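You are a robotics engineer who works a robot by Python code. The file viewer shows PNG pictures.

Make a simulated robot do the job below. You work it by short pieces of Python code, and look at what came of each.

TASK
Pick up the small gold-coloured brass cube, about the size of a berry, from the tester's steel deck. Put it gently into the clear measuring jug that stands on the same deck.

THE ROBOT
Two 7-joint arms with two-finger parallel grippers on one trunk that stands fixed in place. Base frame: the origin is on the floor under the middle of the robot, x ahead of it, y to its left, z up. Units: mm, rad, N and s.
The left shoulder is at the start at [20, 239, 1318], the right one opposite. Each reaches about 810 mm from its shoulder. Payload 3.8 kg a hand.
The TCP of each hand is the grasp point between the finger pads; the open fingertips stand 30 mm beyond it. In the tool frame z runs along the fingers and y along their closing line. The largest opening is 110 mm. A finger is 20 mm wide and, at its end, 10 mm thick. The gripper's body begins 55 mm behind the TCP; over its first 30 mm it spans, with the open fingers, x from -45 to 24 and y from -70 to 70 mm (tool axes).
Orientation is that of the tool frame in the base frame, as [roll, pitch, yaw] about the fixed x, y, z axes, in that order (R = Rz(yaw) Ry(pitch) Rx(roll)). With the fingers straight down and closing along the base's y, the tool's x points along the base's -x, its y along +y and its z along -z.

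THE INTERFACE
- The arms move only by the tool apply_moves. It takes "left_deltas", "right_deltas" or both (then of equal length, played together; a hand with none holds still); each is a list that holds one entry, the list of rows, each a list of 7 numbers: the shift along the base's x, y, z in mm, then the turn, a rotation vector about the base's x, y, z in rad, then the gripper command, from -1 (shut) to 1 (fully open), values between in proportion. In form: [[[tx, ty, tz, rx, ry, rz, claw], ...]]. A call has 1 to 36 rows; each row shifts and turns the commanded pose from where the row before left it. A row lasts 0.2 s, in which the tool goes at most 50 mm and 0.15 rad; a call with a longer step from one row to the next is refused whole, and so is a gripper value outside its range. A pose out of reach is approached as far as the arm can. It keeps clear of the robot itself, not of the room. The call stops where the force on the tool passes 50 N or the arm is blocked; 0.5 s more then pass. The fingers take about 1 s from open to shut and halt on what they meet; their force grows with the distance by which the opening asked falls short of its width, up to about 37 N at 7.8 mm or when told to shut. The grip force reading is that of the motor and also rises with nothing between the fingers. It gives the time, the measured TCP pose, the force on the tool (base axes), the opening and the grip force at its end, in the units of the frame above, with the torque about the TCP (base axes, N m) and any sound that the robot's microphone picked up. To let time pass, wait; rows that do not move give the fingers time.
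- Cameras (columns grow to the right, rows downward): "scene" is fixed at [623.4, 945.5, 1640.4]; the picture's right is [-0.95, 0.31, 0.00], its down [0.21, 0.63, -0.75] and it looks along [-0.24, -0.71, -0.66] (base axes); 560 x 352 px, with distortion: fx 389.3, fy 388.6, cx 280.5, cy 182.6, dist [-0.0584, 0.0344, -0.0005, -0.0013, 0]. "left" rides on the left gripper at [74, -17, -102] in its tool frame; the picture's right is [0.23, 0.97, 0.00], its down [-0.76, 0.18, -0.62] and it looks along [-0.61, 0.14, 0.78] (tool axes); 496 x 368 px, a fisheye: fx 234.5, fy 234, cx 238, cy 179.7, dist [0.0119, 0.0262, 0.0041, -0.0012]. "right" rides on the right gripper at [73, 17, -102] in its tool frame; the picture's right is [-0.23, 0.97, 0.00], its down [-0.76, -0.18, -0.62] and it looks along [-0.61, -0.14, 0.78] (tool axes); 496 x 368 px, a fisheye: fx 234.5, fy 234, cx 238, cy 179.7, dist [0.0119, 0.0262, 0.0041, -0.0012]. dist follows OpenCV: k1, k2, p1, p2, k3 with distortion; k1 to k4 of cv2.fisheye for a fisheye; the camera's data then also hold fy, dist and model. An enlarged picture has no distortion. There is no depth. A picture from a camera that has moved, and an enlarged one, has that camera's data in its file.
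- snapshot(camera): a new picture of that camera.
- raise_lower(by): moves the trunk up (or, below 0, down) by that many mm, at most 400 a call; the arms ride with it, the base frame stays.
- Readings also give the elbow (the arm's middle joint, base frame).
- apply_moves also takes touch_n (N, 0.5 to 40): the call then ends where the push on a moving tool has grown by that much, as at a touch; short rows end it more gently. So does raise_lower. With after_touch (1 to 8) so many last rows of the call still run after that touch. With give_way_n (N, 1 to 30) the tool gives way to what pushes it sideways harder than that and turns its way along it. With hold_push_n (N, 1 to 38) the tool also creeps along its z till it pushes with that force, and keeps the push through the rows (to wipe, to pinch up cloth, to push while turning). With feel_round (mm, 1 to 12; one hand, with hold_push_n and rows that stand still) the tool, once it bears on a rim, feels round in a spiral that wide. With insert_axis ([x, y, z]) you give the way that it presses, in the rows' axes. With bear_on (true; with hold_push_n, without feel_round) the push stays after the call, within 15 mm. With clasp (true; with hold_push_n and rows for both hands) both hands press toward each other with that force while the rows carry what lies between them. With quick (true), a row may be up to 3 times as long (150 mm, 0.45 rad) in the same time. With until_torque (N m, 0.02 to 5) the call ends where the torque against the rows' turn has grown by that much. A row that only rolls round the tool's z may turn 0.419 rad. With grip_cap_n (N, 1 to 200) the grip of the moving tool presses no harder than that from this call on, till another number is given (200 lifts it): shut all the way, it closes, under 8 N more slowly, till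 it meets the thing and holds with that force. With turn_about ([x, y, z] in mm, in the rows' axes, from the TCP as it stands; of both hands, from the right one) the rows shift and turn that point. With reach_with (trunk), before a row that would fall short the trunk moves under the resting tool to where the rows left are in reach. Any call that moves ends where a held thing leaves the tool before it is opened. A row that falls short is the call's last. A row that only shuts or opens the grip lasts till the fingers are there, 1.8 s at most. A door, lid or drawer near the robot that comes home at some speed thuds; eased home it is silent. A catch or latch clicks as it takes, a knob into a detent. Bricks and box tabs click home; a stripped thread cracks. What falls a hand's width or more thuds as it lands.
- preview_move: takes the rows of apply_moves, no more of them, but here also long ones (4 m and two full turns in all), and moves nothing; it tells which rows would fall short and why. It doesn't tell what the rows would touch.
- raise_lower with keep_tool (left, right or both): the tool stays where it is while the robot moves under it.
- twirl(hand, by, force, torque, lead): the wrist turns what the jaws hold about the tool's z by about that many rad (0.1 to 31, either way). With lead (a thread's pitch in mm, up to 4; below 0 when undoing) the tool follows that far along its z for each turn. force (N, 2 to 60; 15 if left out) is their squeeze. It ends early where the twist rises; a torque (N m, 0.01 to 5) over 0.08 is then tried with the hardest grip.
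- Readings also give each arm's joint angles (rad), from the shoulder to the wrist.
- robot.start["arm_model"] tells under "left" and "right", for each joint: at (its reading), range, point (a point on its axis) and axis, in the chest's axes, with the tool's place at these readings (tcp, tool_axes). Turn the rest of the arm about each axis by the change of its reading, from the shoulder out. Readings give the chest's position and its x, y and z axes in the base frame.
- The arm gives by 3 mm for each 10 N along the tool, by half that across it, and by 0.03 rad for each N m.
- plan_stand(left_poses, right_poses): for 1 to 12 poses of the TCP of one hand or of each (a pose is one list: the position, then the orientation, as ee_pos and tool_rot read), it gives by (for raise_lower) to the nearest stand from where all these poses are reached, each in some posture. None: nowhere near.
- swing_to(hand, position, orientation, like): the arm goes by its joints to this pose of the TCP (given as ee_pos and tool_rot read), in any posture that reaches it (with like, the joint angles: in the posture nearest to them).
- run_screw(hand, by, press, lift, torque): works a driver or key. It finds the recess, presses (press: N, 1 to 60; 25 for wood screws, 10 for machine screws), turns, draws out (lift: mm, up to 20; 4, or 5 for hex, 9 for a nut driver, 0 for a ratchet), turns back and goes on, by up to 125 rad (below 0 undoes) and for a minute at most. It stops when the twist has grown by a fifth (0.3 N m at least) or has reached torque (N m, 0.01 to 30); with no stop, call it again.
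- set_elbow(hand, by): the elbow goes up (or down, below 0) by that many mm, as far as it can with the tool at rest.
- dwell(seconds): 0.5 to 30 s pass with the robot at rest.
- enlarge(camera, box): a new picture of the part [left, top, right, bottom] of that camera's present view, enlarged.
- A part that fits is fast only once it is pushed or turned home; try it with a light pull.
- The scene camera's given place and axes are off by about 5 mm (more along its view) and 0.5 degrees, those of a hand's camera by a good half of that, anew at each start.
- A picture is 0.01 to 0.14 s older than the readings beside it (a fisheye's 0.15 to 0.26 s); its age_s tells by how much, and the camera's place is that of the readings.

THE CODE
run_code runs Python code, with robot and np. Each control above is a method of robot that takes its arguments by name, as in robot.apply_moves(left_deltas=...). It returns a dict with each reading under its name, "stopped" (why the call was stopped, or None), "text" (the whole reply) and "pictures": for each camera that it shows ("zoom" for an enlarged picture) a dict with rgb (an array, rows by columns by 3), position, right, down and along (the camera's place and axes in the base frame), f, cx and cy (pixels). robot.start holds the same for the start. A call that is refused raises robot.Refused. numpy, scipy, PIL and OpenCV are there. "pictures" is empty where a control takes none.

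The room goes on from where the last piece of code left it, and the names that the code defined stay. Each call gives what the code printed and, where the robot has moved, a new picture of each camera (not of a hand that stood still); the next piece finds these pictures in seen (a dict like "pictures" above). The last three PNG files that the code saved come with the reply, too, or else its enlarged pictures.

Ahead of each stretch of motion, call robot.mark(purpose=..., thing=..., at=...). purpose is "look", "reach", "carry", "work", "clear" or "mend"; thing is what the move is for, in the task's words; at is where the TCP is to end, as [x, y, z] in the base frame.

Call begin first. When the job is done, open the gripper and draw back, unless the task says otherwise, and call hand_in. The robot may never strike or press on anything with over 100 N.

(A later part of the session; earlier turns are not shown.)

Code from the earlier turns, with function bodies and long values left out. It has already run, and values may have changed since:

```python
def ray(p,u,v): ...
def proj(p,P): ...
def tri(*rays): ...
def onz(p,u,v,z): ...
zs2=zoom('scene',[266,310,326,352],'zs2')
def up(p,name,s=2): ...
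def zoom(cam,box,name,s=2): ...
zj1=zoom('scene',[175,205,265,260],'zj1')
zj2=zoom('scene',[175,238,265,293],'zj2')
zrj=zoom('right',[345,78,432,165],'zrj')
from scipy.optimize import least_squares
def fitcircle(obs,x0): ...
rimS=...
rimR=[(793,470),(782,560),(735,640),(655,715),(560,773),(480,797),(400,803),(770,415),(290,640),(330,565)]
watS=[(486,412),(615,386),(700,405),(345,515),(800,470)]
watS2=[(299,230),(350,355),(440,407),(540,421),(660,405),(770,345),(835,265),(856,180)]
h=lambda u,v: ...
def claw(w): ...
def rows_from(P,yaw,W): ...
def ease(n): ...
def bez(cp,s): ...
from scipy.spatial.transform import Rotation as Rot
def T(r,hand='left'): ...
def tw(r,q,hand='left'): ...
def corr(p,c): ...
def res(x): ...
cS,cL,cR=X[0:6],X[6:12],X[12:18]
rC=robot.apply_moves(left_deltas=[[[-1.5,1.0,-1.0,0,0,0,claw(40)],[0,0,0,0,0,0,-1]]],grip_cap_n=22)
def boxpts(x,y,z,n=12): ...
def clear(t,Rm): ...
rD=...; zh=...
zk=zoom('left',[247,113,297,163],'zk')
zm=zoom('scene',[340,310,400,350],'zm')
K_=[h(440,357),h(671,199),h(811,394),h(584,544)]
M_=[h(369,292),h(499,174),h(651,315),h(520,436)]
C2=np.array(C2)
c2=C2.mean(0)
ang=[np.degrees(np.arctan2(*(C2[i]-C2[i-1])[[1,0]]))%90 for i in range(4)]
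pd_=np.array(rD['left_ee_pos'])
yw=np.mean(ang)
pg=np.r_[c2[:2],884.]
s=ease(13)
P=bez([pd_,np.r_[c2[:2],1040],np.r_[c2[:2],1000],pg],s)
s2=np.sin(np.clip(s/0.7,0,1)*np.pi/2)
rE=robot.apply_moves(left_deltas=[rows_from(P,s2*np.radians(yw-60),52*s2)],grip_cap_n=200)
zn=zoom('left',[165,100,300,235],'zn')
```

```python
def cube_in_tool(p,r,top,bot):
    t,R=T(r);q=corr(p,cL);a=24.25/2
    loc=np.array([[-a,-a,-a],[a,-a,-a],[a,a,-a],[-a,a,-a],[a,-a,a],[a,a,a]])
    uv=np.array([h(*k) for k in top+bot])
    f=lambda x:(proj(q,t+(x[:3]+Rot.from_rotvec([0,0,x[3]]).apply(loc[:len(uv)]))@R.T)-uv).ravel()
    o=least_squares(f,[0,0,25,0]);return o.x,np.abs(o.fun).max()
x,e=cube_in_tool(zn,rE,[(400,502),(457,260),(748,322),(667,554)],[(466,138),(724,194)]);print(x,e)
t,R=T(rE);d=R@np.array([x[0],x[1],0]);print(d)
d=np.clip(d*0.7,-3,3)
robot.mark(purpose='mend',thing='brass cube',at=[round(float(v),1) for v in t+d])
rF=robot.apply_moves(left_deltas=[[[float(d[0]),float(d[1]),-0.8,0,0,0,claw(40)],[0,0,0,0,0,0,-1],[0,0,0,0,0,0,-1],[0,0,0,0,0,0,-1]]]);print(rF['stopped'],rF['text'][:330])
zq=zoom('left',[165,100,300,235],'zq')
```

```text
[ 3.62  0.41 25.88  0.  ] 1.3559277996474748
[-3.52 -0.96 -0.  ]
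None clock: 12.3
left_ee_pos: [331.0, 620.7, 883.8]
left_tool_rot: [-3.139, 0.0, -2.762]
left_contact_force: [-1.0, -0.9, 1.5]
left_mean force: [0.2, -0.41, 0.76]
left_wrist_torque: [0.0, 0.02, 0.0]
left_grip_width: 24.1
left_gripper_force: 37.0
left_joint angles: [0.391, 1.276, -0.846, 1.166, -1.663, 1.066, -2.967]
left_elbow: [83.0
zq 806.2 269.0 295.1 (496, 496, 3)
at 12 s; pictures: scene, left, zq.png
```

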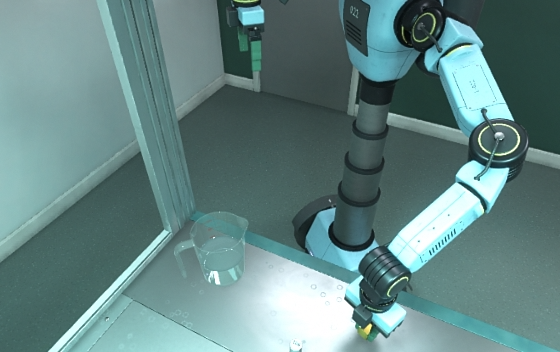

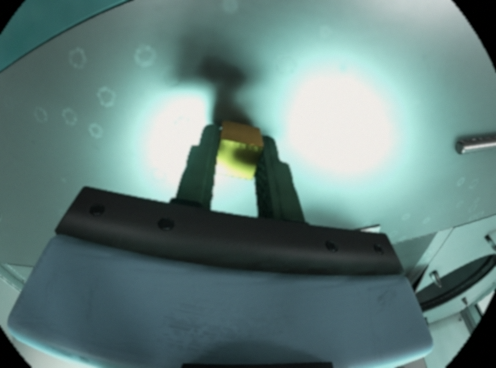

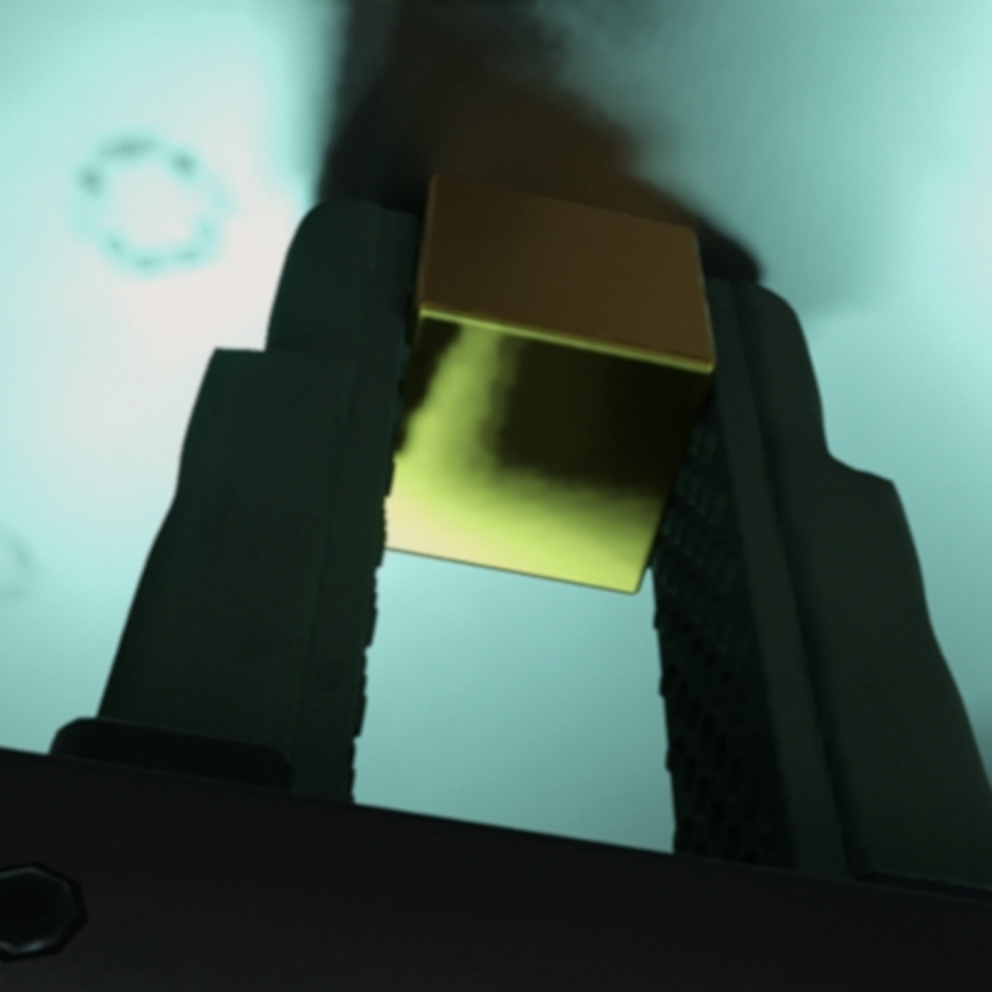

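```python
robot.mark(purpose='carry',thing='brass cube',at=[583,366.3,946])
rG=robot.apply_moves(left_deltas=[[[0,0,z,0,0,0,-1] for z in (4,8,8,5)]]);print(rG['stopped'],rG['text'][:330])
zr=zoom('left',[165,100,300,235],'zr')
pc=np.array(rG['left_ee_pos']);pj=np.array([583,366.3,1060.])
s=ease(22)
P=bez([pc,pc+[0,0,150],[410,541,1100],[583,366.3,1135],pj],s)
print(np.c_[P,np.hypot(P[:,0]-583,P[:,1]-366.3)])
rows=rows_from(P,s*0,0*s)
print(robot.preview_move(left_deltas=[rows+[[0,0,-120,0,0,0,-1],[0,0,150,0,0,0,-1],[-200,30,50,0,0,0,-1]]])['text'])
```

```text
None clock: 13.6
left_ee_pos: [330.5, 621.2, 909.2]
left_tool_rot: [-3.135, 0.001, -2.762]
left_contact_force: [-0.1, 0.2, -0.4]
left_wrist_torque: [-0.03, 0.0, 0.01]
left_grip_width: 24.1
left_gripper_force: 36.9
left_joint angles: [0.394, 1.335, -0.836, 1.239, -1.646, 1.096, -2.937]
left_elbow: [71.9, 547.1, 1237.0]
right_ee_pos: [
zr 806.2 269.0 295.1 (496, 496, 3)
[[ 330.5   621.2   909.2   358.79]
 [ 330.51  621.19  912.07  358.77]
 [ 330.67  621.03  920.33  358.55]
 [ 331.36  620.34  933.41  357.58]
 [ 333.19  618.48  950.63  354.97]
 [ 337.07  614.57  971.08  349.45]
 [ 344.04  607.54  993.39  339.56]
 [ 354.85  596.63 1015.69  324.19]
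 [ 369.53  581.81 1036.18  303.33]
 [ 387.38  563.79 1053.77  277.97]
 [ 407.45  543.54 1068.22  249.47]
 [ 428.85  521.93 1079.67  219.05]
 [ 450.89  499.69 1088.41  187.74]
 [ 472.95  477.42 1094.66  156.39]
 [ 494.52  455.64 1098.56  125.75]
 [ 515.08  434.88 1100.15   96.51]
 [ 534.16  415.62 1099.4    69.41]
 [ 551.19  398.42 1096.15   45.21]
 [ 565.46  384.01 1090.13   24.92]
 [ 575.94  373.43 1081.23   10.03]
 [ 581.45  367.87 1070.83    2.21]
 [ 582.9   366.4  1062.87    0.14]
 [ 583.    366.3  1060.      0.  ]]
every row is in reach
at 14 s; pictures: scene, left, zr.png
```

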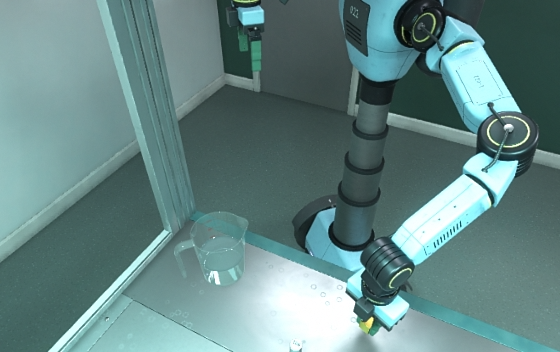

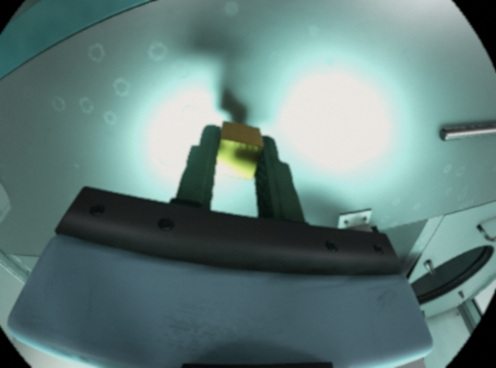

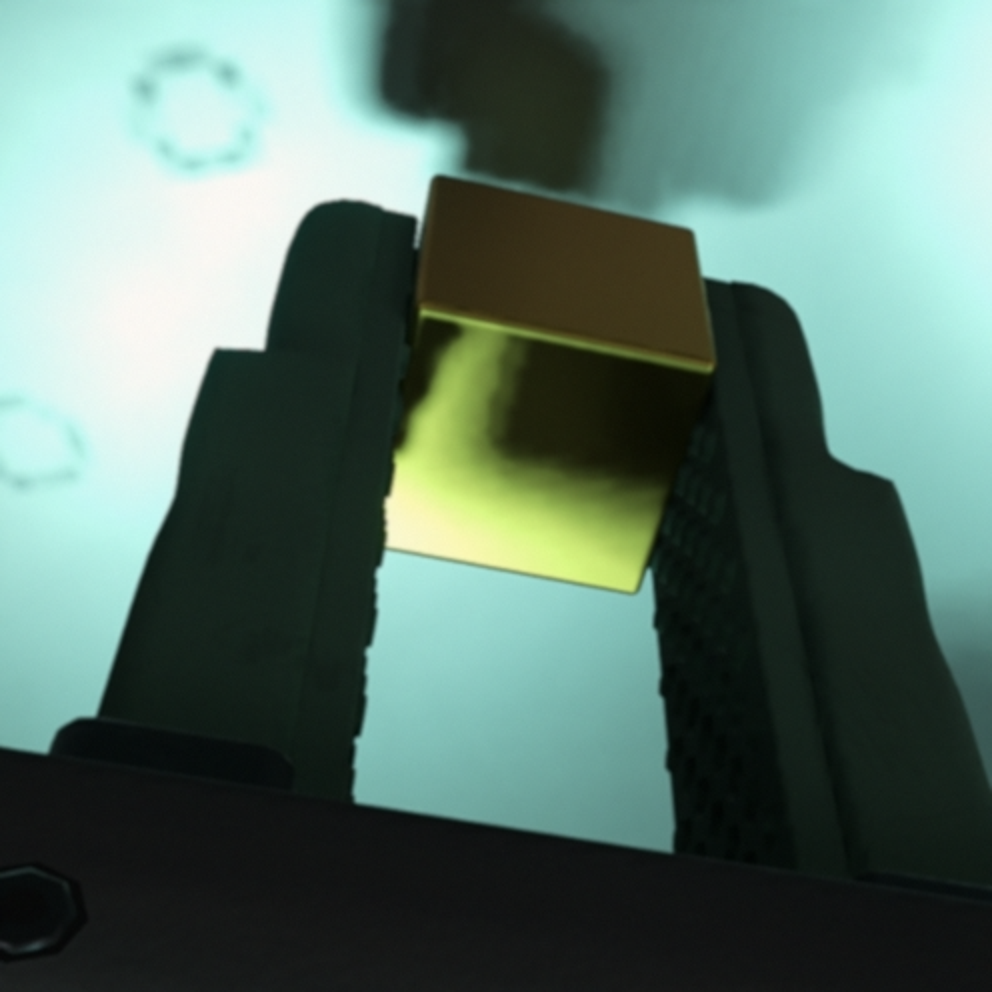

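```python
rH=robot.apply_moves(left_deltas=[rows]);print(rH['stopped'],rH['text'][:330])
zt=zoom('left',[130,20,350,240],'zt')
zu=zoom('scene',[160,175,270,260],'zu')
```

```text
None clock: 18.2
left_ee_pos: [583.9, 366.6, 1057.3]
left_tool_rot: [-3.137, 0.001, -2.762]
left_contact_force: [0.5, 0.6, -1.6]
left_wrist_torque: [-0.01, 0.02, 0.0]
left_grip_width: 24.1
left_gripper_force: 37.4
left_joint angles: [1.171, 0.586, -0.901, 0.92, -2.098, 1.693, -2.574]
left_elbow: [284.7, 395.6, 1224.8]
right_ee_pos: [
zt 415.3 242.5 369.7 (496, 496, 3)
zu 1590.4 549.1 30.9 (350, 560, 3)
at 18 s; pictures: scene, left, zt.png, zu.png
```

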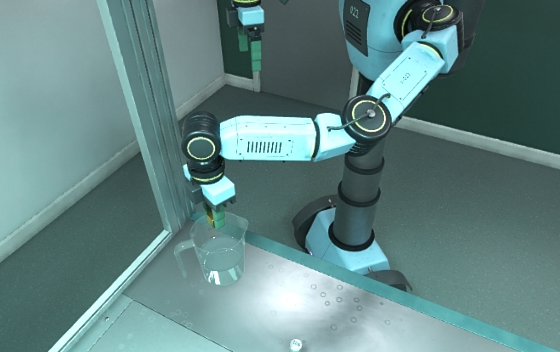

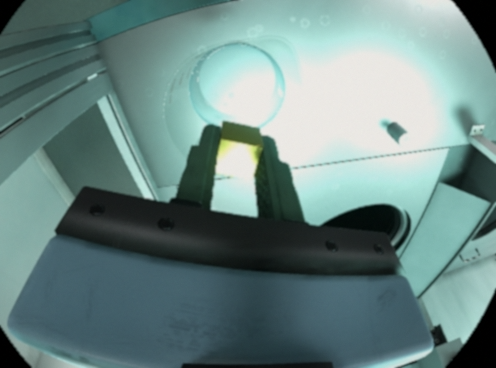

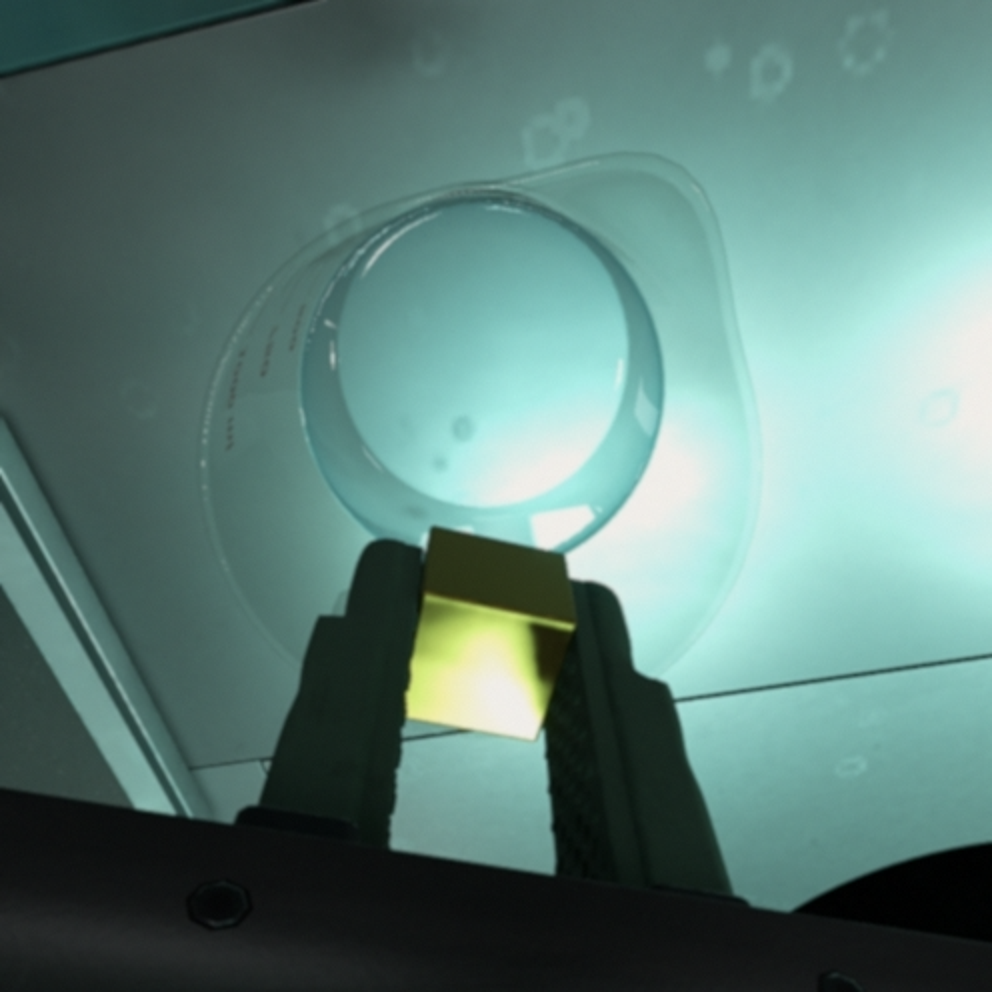

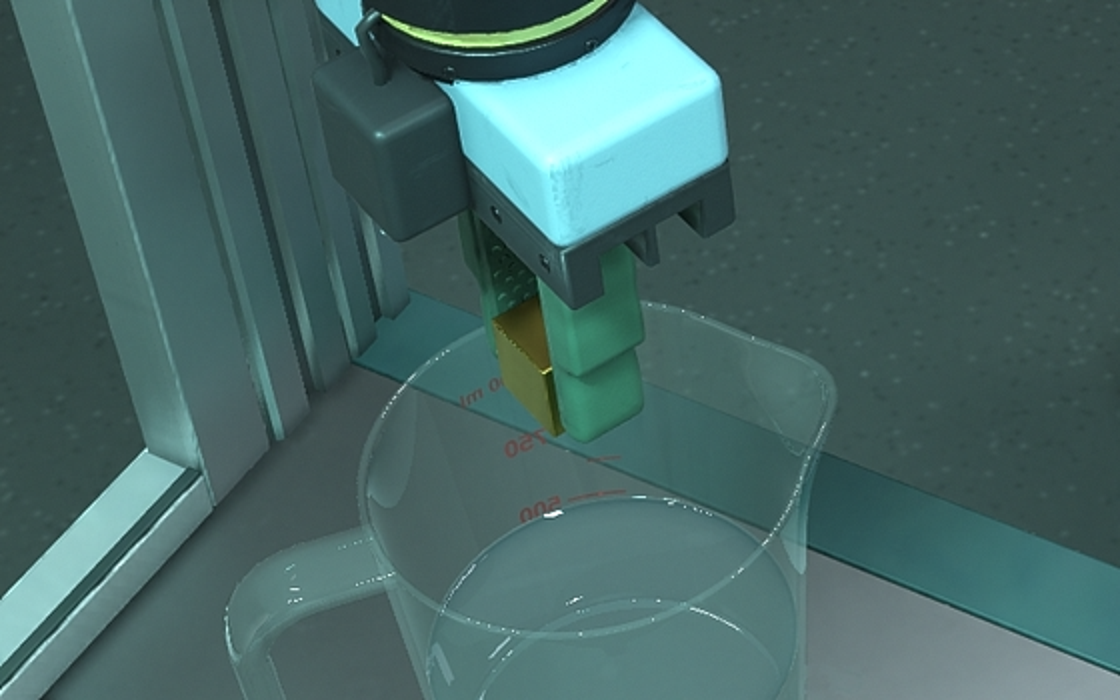

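```python
rimT=[(202,463),(210,392),(240,325),(272,283),(340,226),(410,196),(215,545),(255,622),(757,440),(752,530),(720,610),(675,665)]
watT=[(302,390),(318,310),(360,245),(430,203),(500,198),(590,235),(645,305),(663,385),(640,475),(590,535),(330,480),(365,528)]
print(fitcircle([(corr(zj1,cS),rimS,2),(corr(zrj,cR),rimR,2),(corr(zt,cL),rimT,2)],[583,366,995,58]))
print(fitcircle([(corr(zj1,cS),rimS,2),(corr(zt,cL),rimT,2)],[583,366,995,58]))
print(fitcircle([(corr(zj1,cS),watS,2),(corr(zj2,cS),watS2,2),(corr(zt,cL),watT,2)],[583,366,917,51]))
print(proj(corr(zu,cS),[tw(rH,[-23,55,-55]),tw(rH,[23,55,-55])])*2+.5,'seen (574,308),(734,221)')
```

```text
(array([583.04, 365.32, 994.9 ,  58.8 ]), array([-0.51, -0.16, -0.23, -0.75, -1.13, -0.78, -0.44, -0.49,  0.48,
        0.29,  0.5 ,  0.65,  0.39,  0.42,  0.73,  1.53,  1.91,  1.12,
        1.18, -0.15, -0.52,  0.83, -1.57, -2.44,  0.47,  1.3 ,  1.52,
        1.65,  2.17,  2.44, -0.3 , -1.28, -1.73, -2.27, -2.37, -2.44]))
(array([582.65, 363.71, 992.33,  58.92]), array([-0.08,  0.5 ,  0.52,  0.06, -0.32, -0.07,  0.15, -0.34,  0.38,
        0.01,  0.03,  0.06, -0.2 , -0.09, -0.36,  0.03, -0.07, -0.09,
        0.35,  0.69, -0.44, -0.55, -0.68, -0.37,  0.26,  0.64]))
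(array([582.89, 363.79, 914.56,  51.81]), array([ 0.65,  1.71,  0.16,  0.01, -0.98,  0.48,  0.99,  0.38, -0.42,
        0.18,  0.42,  0.46,  0.23, -0.44, -0.69, -0.08,  0.14, -0.21,
       -0.26, -0.24, -0.07, -0.4 , -0.45, -1.3 , -0.25]))
[[570.9  314.41]
 [735.42 223.25]] seen (574,308),(734,221)
at 18 s; pictures: none, as the robot has not moved
```

```python
robot.mark(purpose='carry',thing='brass cube',at=[583,364.5,945])
ph=np.array(rH['left_ee_pos']);s=ease(8)
P=bez([ph,[583,364.5,1000],[583,364.5,960]],s)
rI=robot.apply_moves(left_deltas=[rows_from(P,s*0,s*0)]);print(rI['stopped'],rI['text'][:230])
if rI['stopped'] is None:
    dz=945-rI['left_ee_pos'][2]
    rJ=robot.apply_moves(left_deltas=[[[0,0,dz*k,0,0,0,-1] for k in (.28,.28,.22,.14,.08)]],touch_n=3);print(rJ['stopped'],rJ['text'][:230])
zv=zoom('scene',[170,200,270,292],'zv')
zw=zoom('left',[60,10,420,330],'zw')
```

```text
None clock: 20.1
left_ee_pos: [582.3, 363.1, 961.1]
left_tool_rot: [-3.135, 0.001, -2.762]
left_contact_force: [-0.7, 0.7, -0.5]
left_wrist_torque: [-0.03, 0.03, -0.01]
left_grip_width: 24.1
left_gripper_force: 36.6
left_joint angles: 
None clock: 21.8
left_ee_pos: [580.6, 363.7, 945.3]
left_tool_rot: [-3.137, 0.001, -2.762]
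left_contact_force: [0.0, 0.0, -1.0]
left_wrist_torque: [0.02, 0.03, 0.02]
left_grip_width: 24.1
left_gripper_force: 37.2
left_joint angles: [1.
zv 1463.5 508.8 -65.6 (350, 560, 3)
zw 213.0 243.7 266.2 (496, 496, 3)
at 22 s; pictures: scene, left, zv.png, zw.png
```

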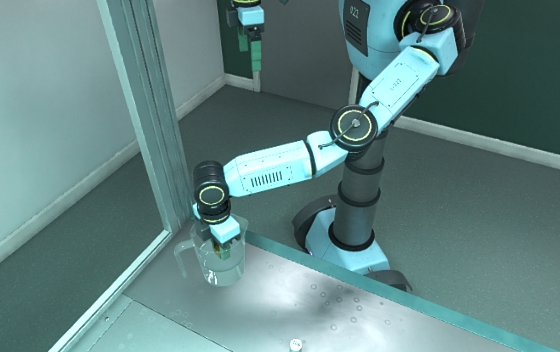

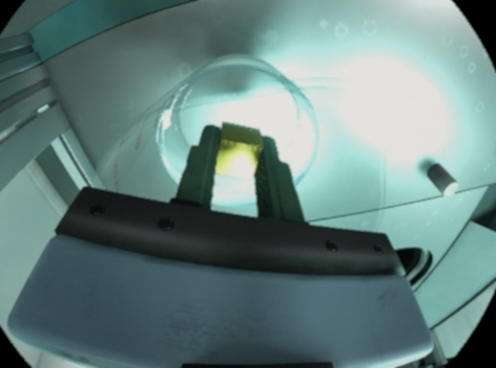

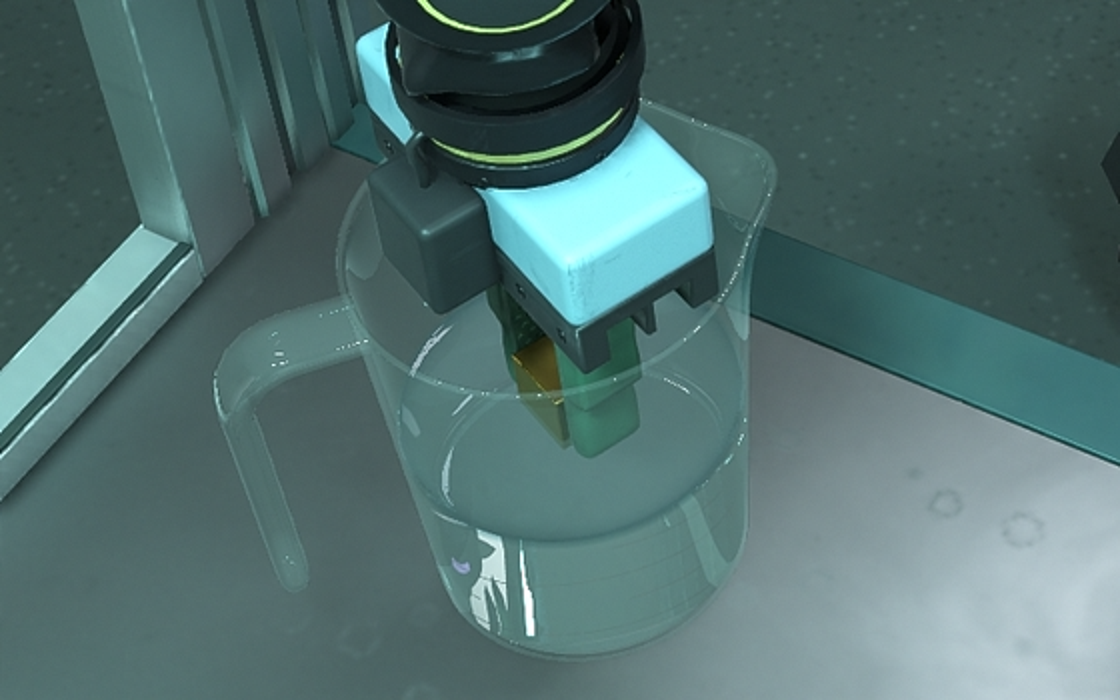

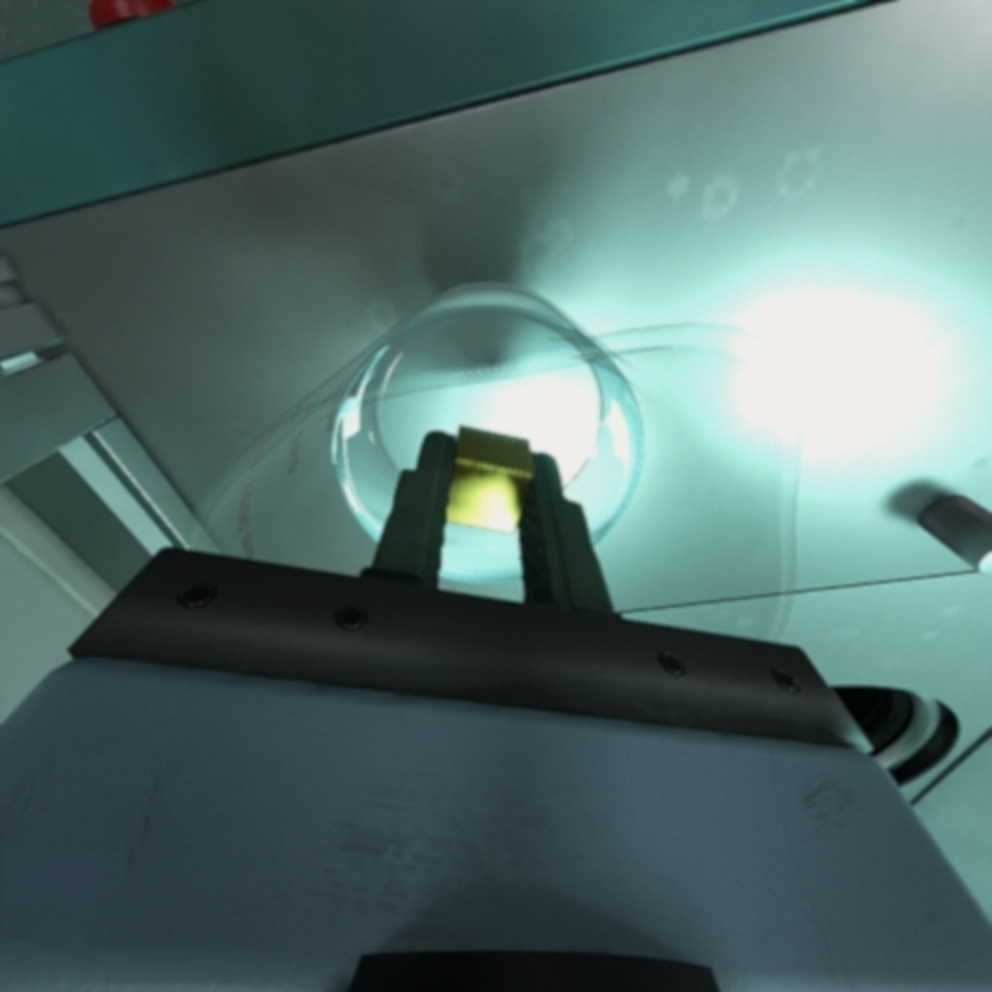

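```python
rimW=[(470,370),(400,387),(300,432),(230,490),(792,480),(788,580)]
print(fitcircle([(corr(zj1,cS),rimS,2),(corr(zw,cL),rimW,2)],[583,366,995,58]))
print(fitcircle([(corr(zt,cL),rimT,2),(corr(zw,cL),rimW,2)],[583,366,995,58]))
print(proj(corr(zv,cS),[tw(rJ,[-23,55,-55]),tw(rJ,[23,55,-55])])*2+.5,'seen (585,373),(718,296)')
zx=zoom('scene',[195,222,255,265],'zx')
zy=zoom('left',[165,85,315,235],'zy')
zz=zoom('right',[345,78,450,183],'zz')
```

```text
(array([582.66, 365.05, 993.82,  58.86]), array([-0.07,  0.5 ,  0.51,  0.03, -0.38, -0.15,  0.04, -0.33,  0.37,
       -0.02, -0.02, -0.03, -0.32, -0.23,  0.46, -0.29, -0.8 , -0.26,
        2.71, -1.7 ]))
(array([580.92, 362.85, 996.63,  57.22]), array([ 0.11,  0.45,  0.31,  0.25,  0.62,  0.89,  0.05, -0.07, -0.73,
       -0.43,  0.21,  0.63,  0.24, -0.61, -1.39, -1.23,  2.57, -1.85]))
[[588.87 372.12]
 [724.61 288.92]] seen (585,373),(718,296)
zx 3140.1 729.1 -319.1 (350, 560, 3)
zy 709.5 240.8 316.6 (496, 496, 3)
zz 604.8 -295.9 432.3 (496, 496, 3)
at 22 s; pictures: zx.png, zy.png, zz.png
```

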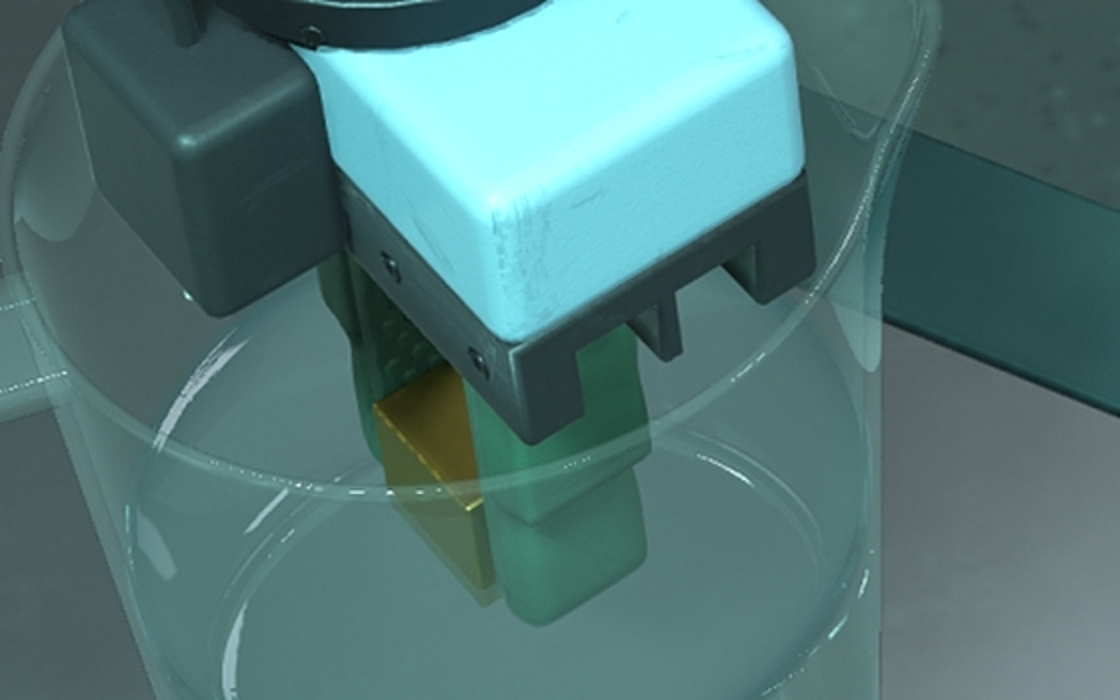

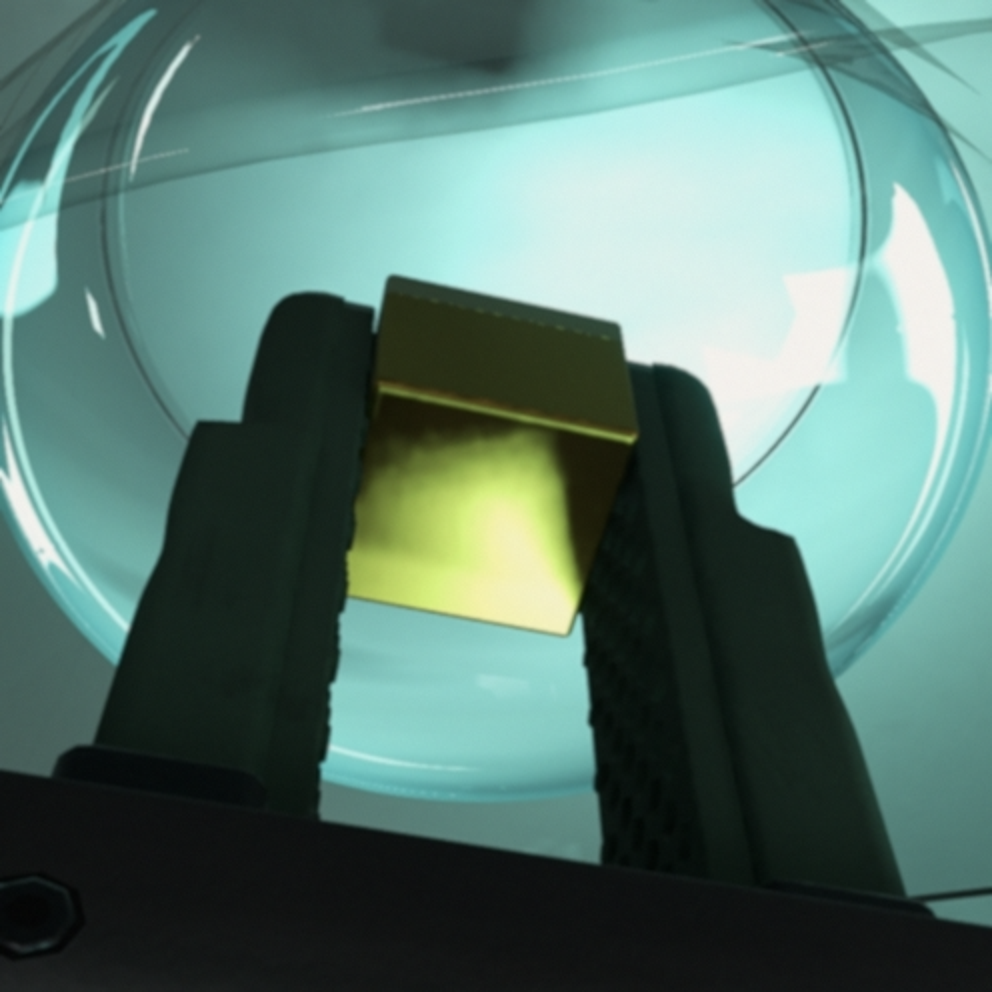

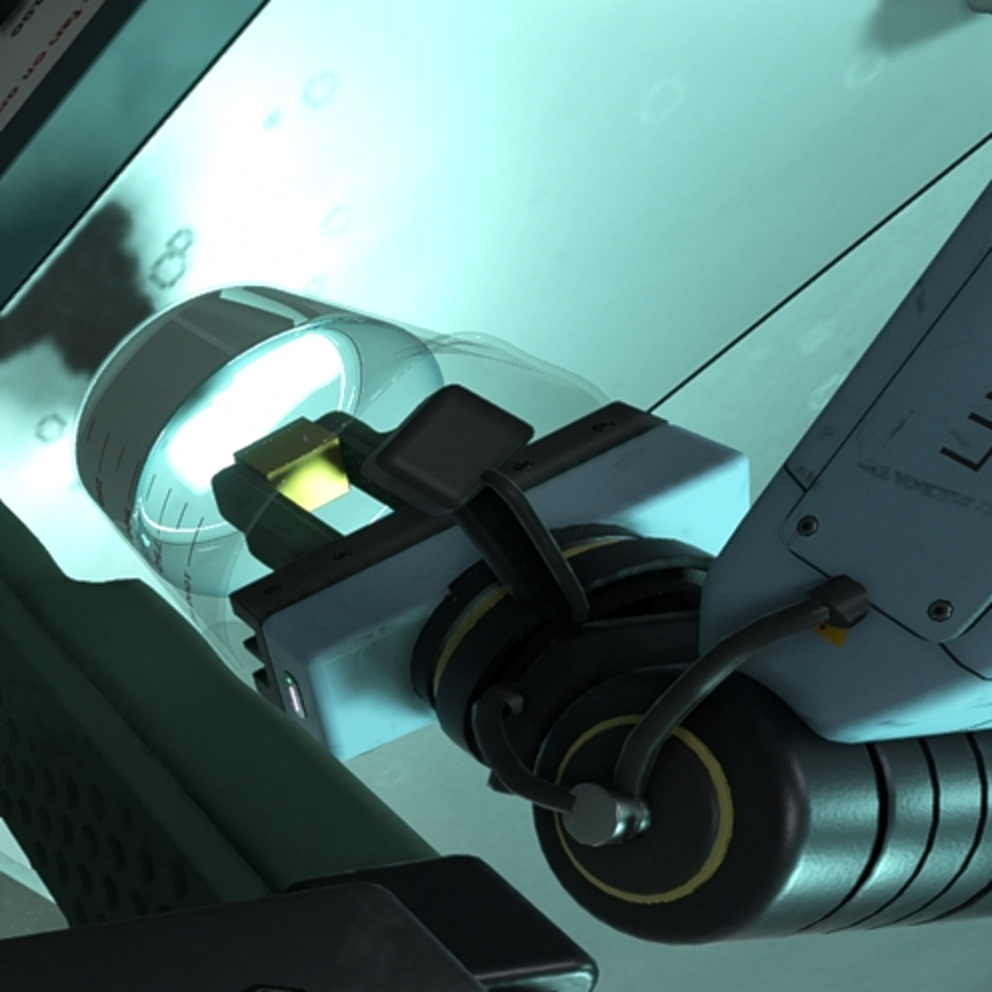

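```python
robot.mark(purpose='clear',thing='brass cube',at=rJ['left_ee_pos'])
rK=robot.apply_moves(left_deltas=[[[0,0,0,0,0,0,claw(w)] for w in (19,23,27,32,38)]]);print(rK['stopped'],rK['text'][:230],rK['text'][-120:])
zv=zoom('scene',[170,200,270,292],'zv')
zy=zoom('left',[150,45,330,225],'zy')
```

```text
None clock: 23.4
left_ee_pos: [580.8, 363.7, 945.0]
left_tool_rot: [-3.137, 0.0, -2.761]
left_contact_force: [0.2, 0.0, 0.2]
left_mean force: [0.17, -0.15, -0.29]
left_wrist_torque: [-0.02, -0.01, 0.01]
left_grip_width: 37.9
left_gripp  up): [-415.0, 155.0]
chest position: [0.6, 0.0, 1317.9]
chest axes: [[1.0, 0.0, 0.0], [0.0, 1.0, 0.0], [0.0, 0.0, 1.0]]
zv 1463.5 508.8 -65.6 (350, 560, 3)
zy 548.4 241.7 377.8 (496, 496, 3)
at 23 s; pictures: scene, left, zv.png, zy.png
```

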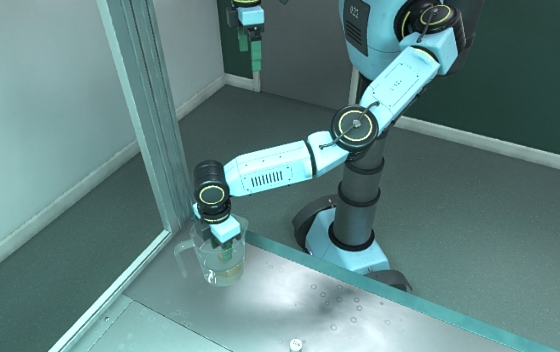

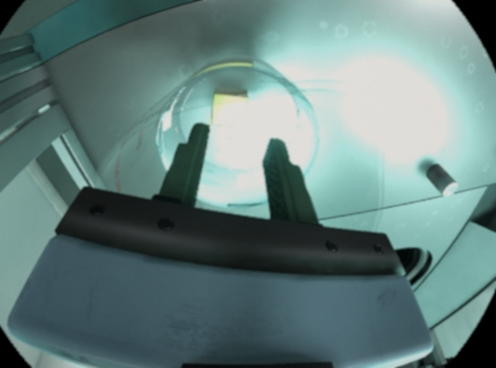

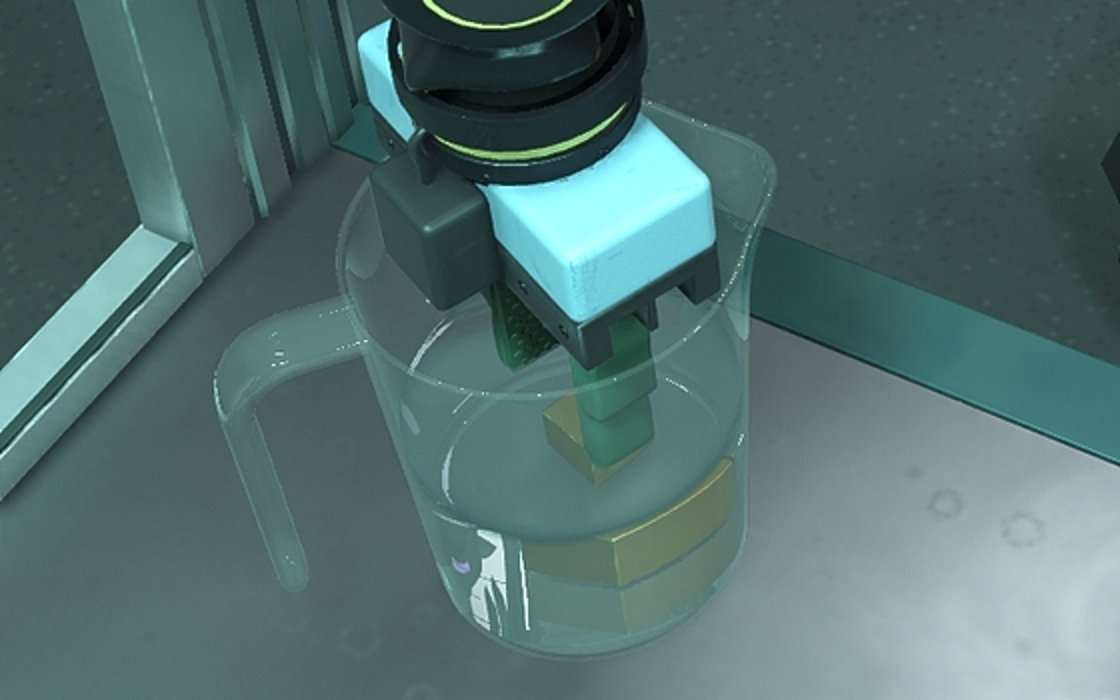

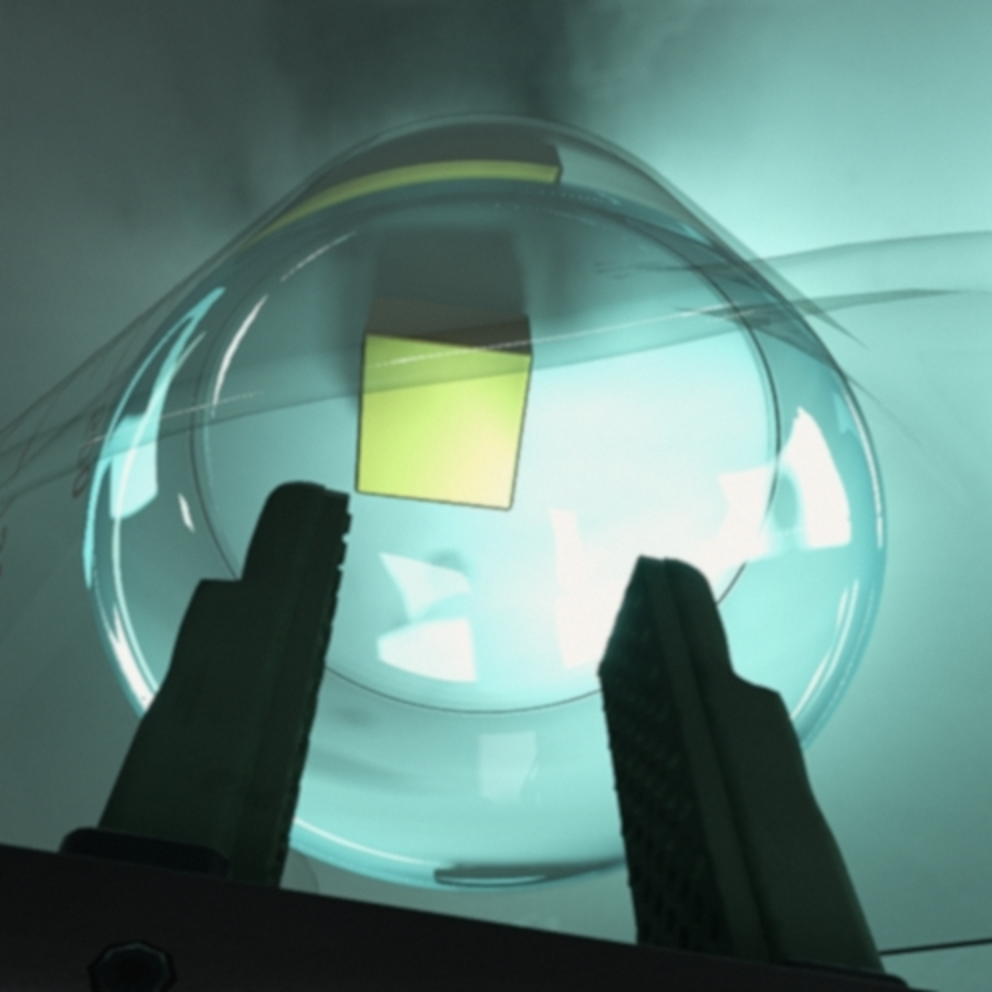

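```python
pk=np.array(rK['left_ee_pos']);pe=np.array([470,385,1150.])
robot.mark(purpose='clear',thing='measuring jug',at=pe.tolist())
s=ease(13)
P=bez([pk,pk+[0,0,110],pk+[0,0,160],pk+[0,0,200],pe],s)
W=38+(110-38)*np.clip((s-0.5)/0.45,0,1)
rows=rows_from(P,s*0,W)
off=np.hypot(*(P[:,:2]-pk[:2]).T);low=P[:,2]<1045
print(np.c_[P,off,W])
pv=robot.preview_move(left_deltas=[rows]);print(pv['text'])
if 'every row' in pv['text'] and off[low].max()<5 and W[low].max()<40:
    rL=robot.apply_moves(left_deltas=[rows]);print(rL['stopped'],rL['text'][:230],'heard' in rL['text'])
    zv=zoom('scene',[170,200,270,292],'zv')
    z9=zoom('scene',[150,190,420,352],'z9')
```

```text
[[ 580.8   363.7   945.      0.     38.  ]
 [ 580.8   363.7   949.7     0.     38.  ]
 [ 580.8   363.7   962.79    0.     38.  ]
 [ 580.79  363.7   982.75    0.01   38.  ]
 [ 580.72  363.72 1008.04    0.08   38.  ]
 [ 580.32  363.79 1037.14    0.49   38.  ]
 [ 578.6   364.12 1068.48    2.24   38.  ]
 [ 572.41  365.31 1099.93    8.54   47.21]
 [ 555.7   368.53 1125.89   25.56   65.2 ]
 [ 530.91  373.29 1140.03   50.8    81.88]
 [ 506.86  377.91 1146.22   75.3    96.37]
 [ 487.43  381.65 1148.8    95.08  107.8 ]
 [ 474.61  384.11 1149.76  108.13  110.  ]
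 [ 470.    385.   1150.    112.83  110.  ]]
every row is in reach
None clock: 26.3
left_ee_pos: [468.8, 383.9, 1149.7]
left_tool_rot: [-3.138, 0.005, -2.761]
left_contact_force: [-0.3, 0.0, 0.3]
left_wrist_torque: [-0.02, 0.01, -0.02]
left_grip_width: 108.2
left_gripper_force: 0.0
left_joint angles:  False
zv 1463.5 508.8 -65.6 (350, 560, 3)
z9 794.9 269.9 -9.0 (350, 560, 3)
at 26 s; pictures: scene, left, zv.png, z9.png
```

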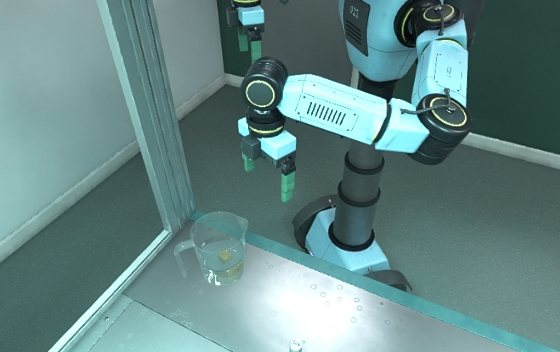

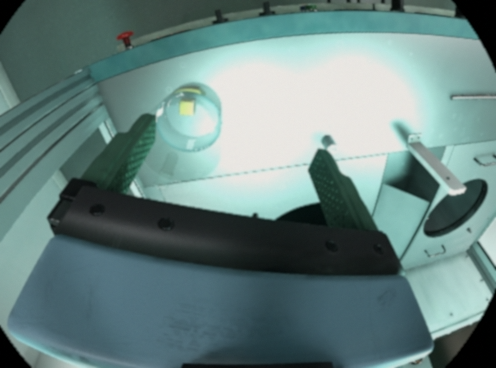

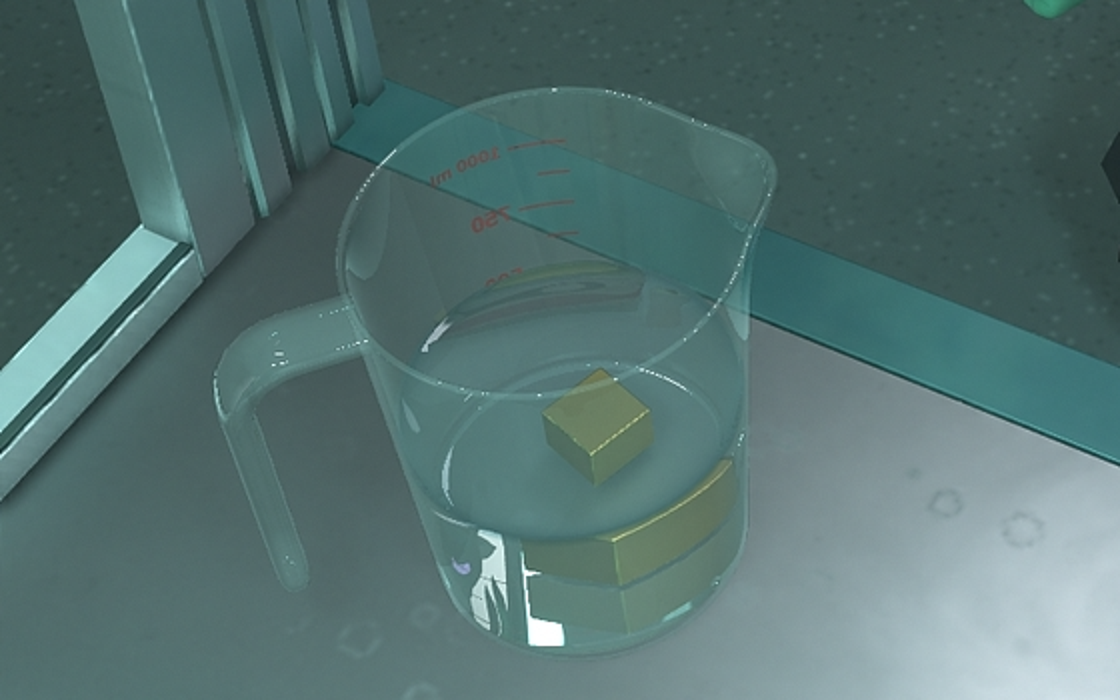

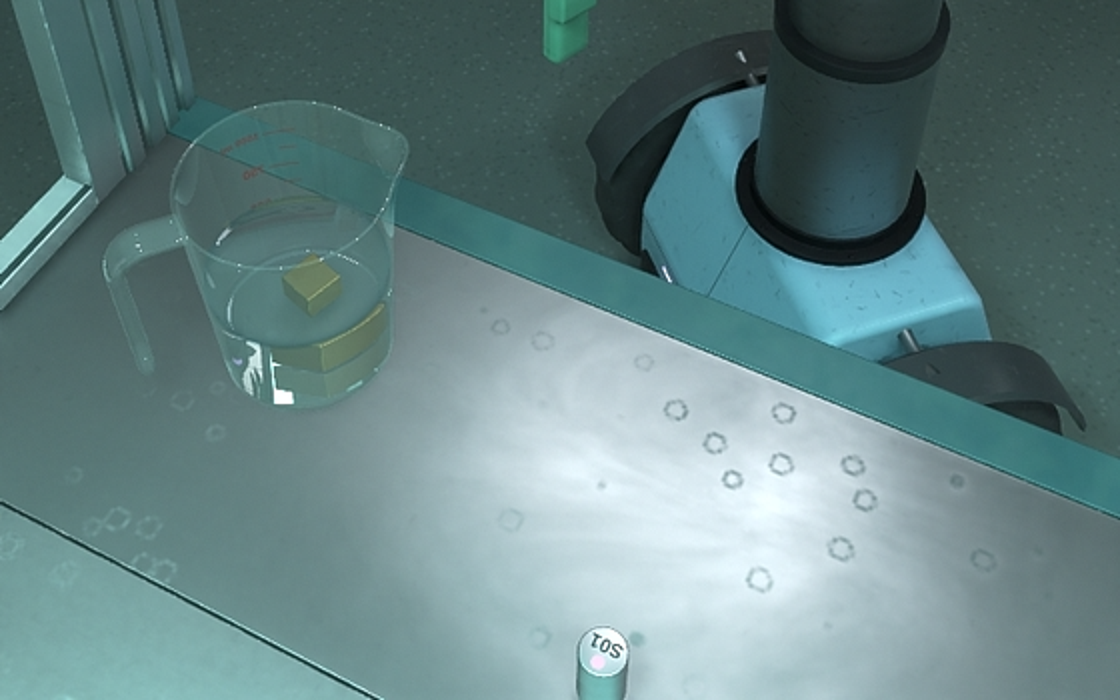

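Request:
hand_in()

```text
Handed in.
```

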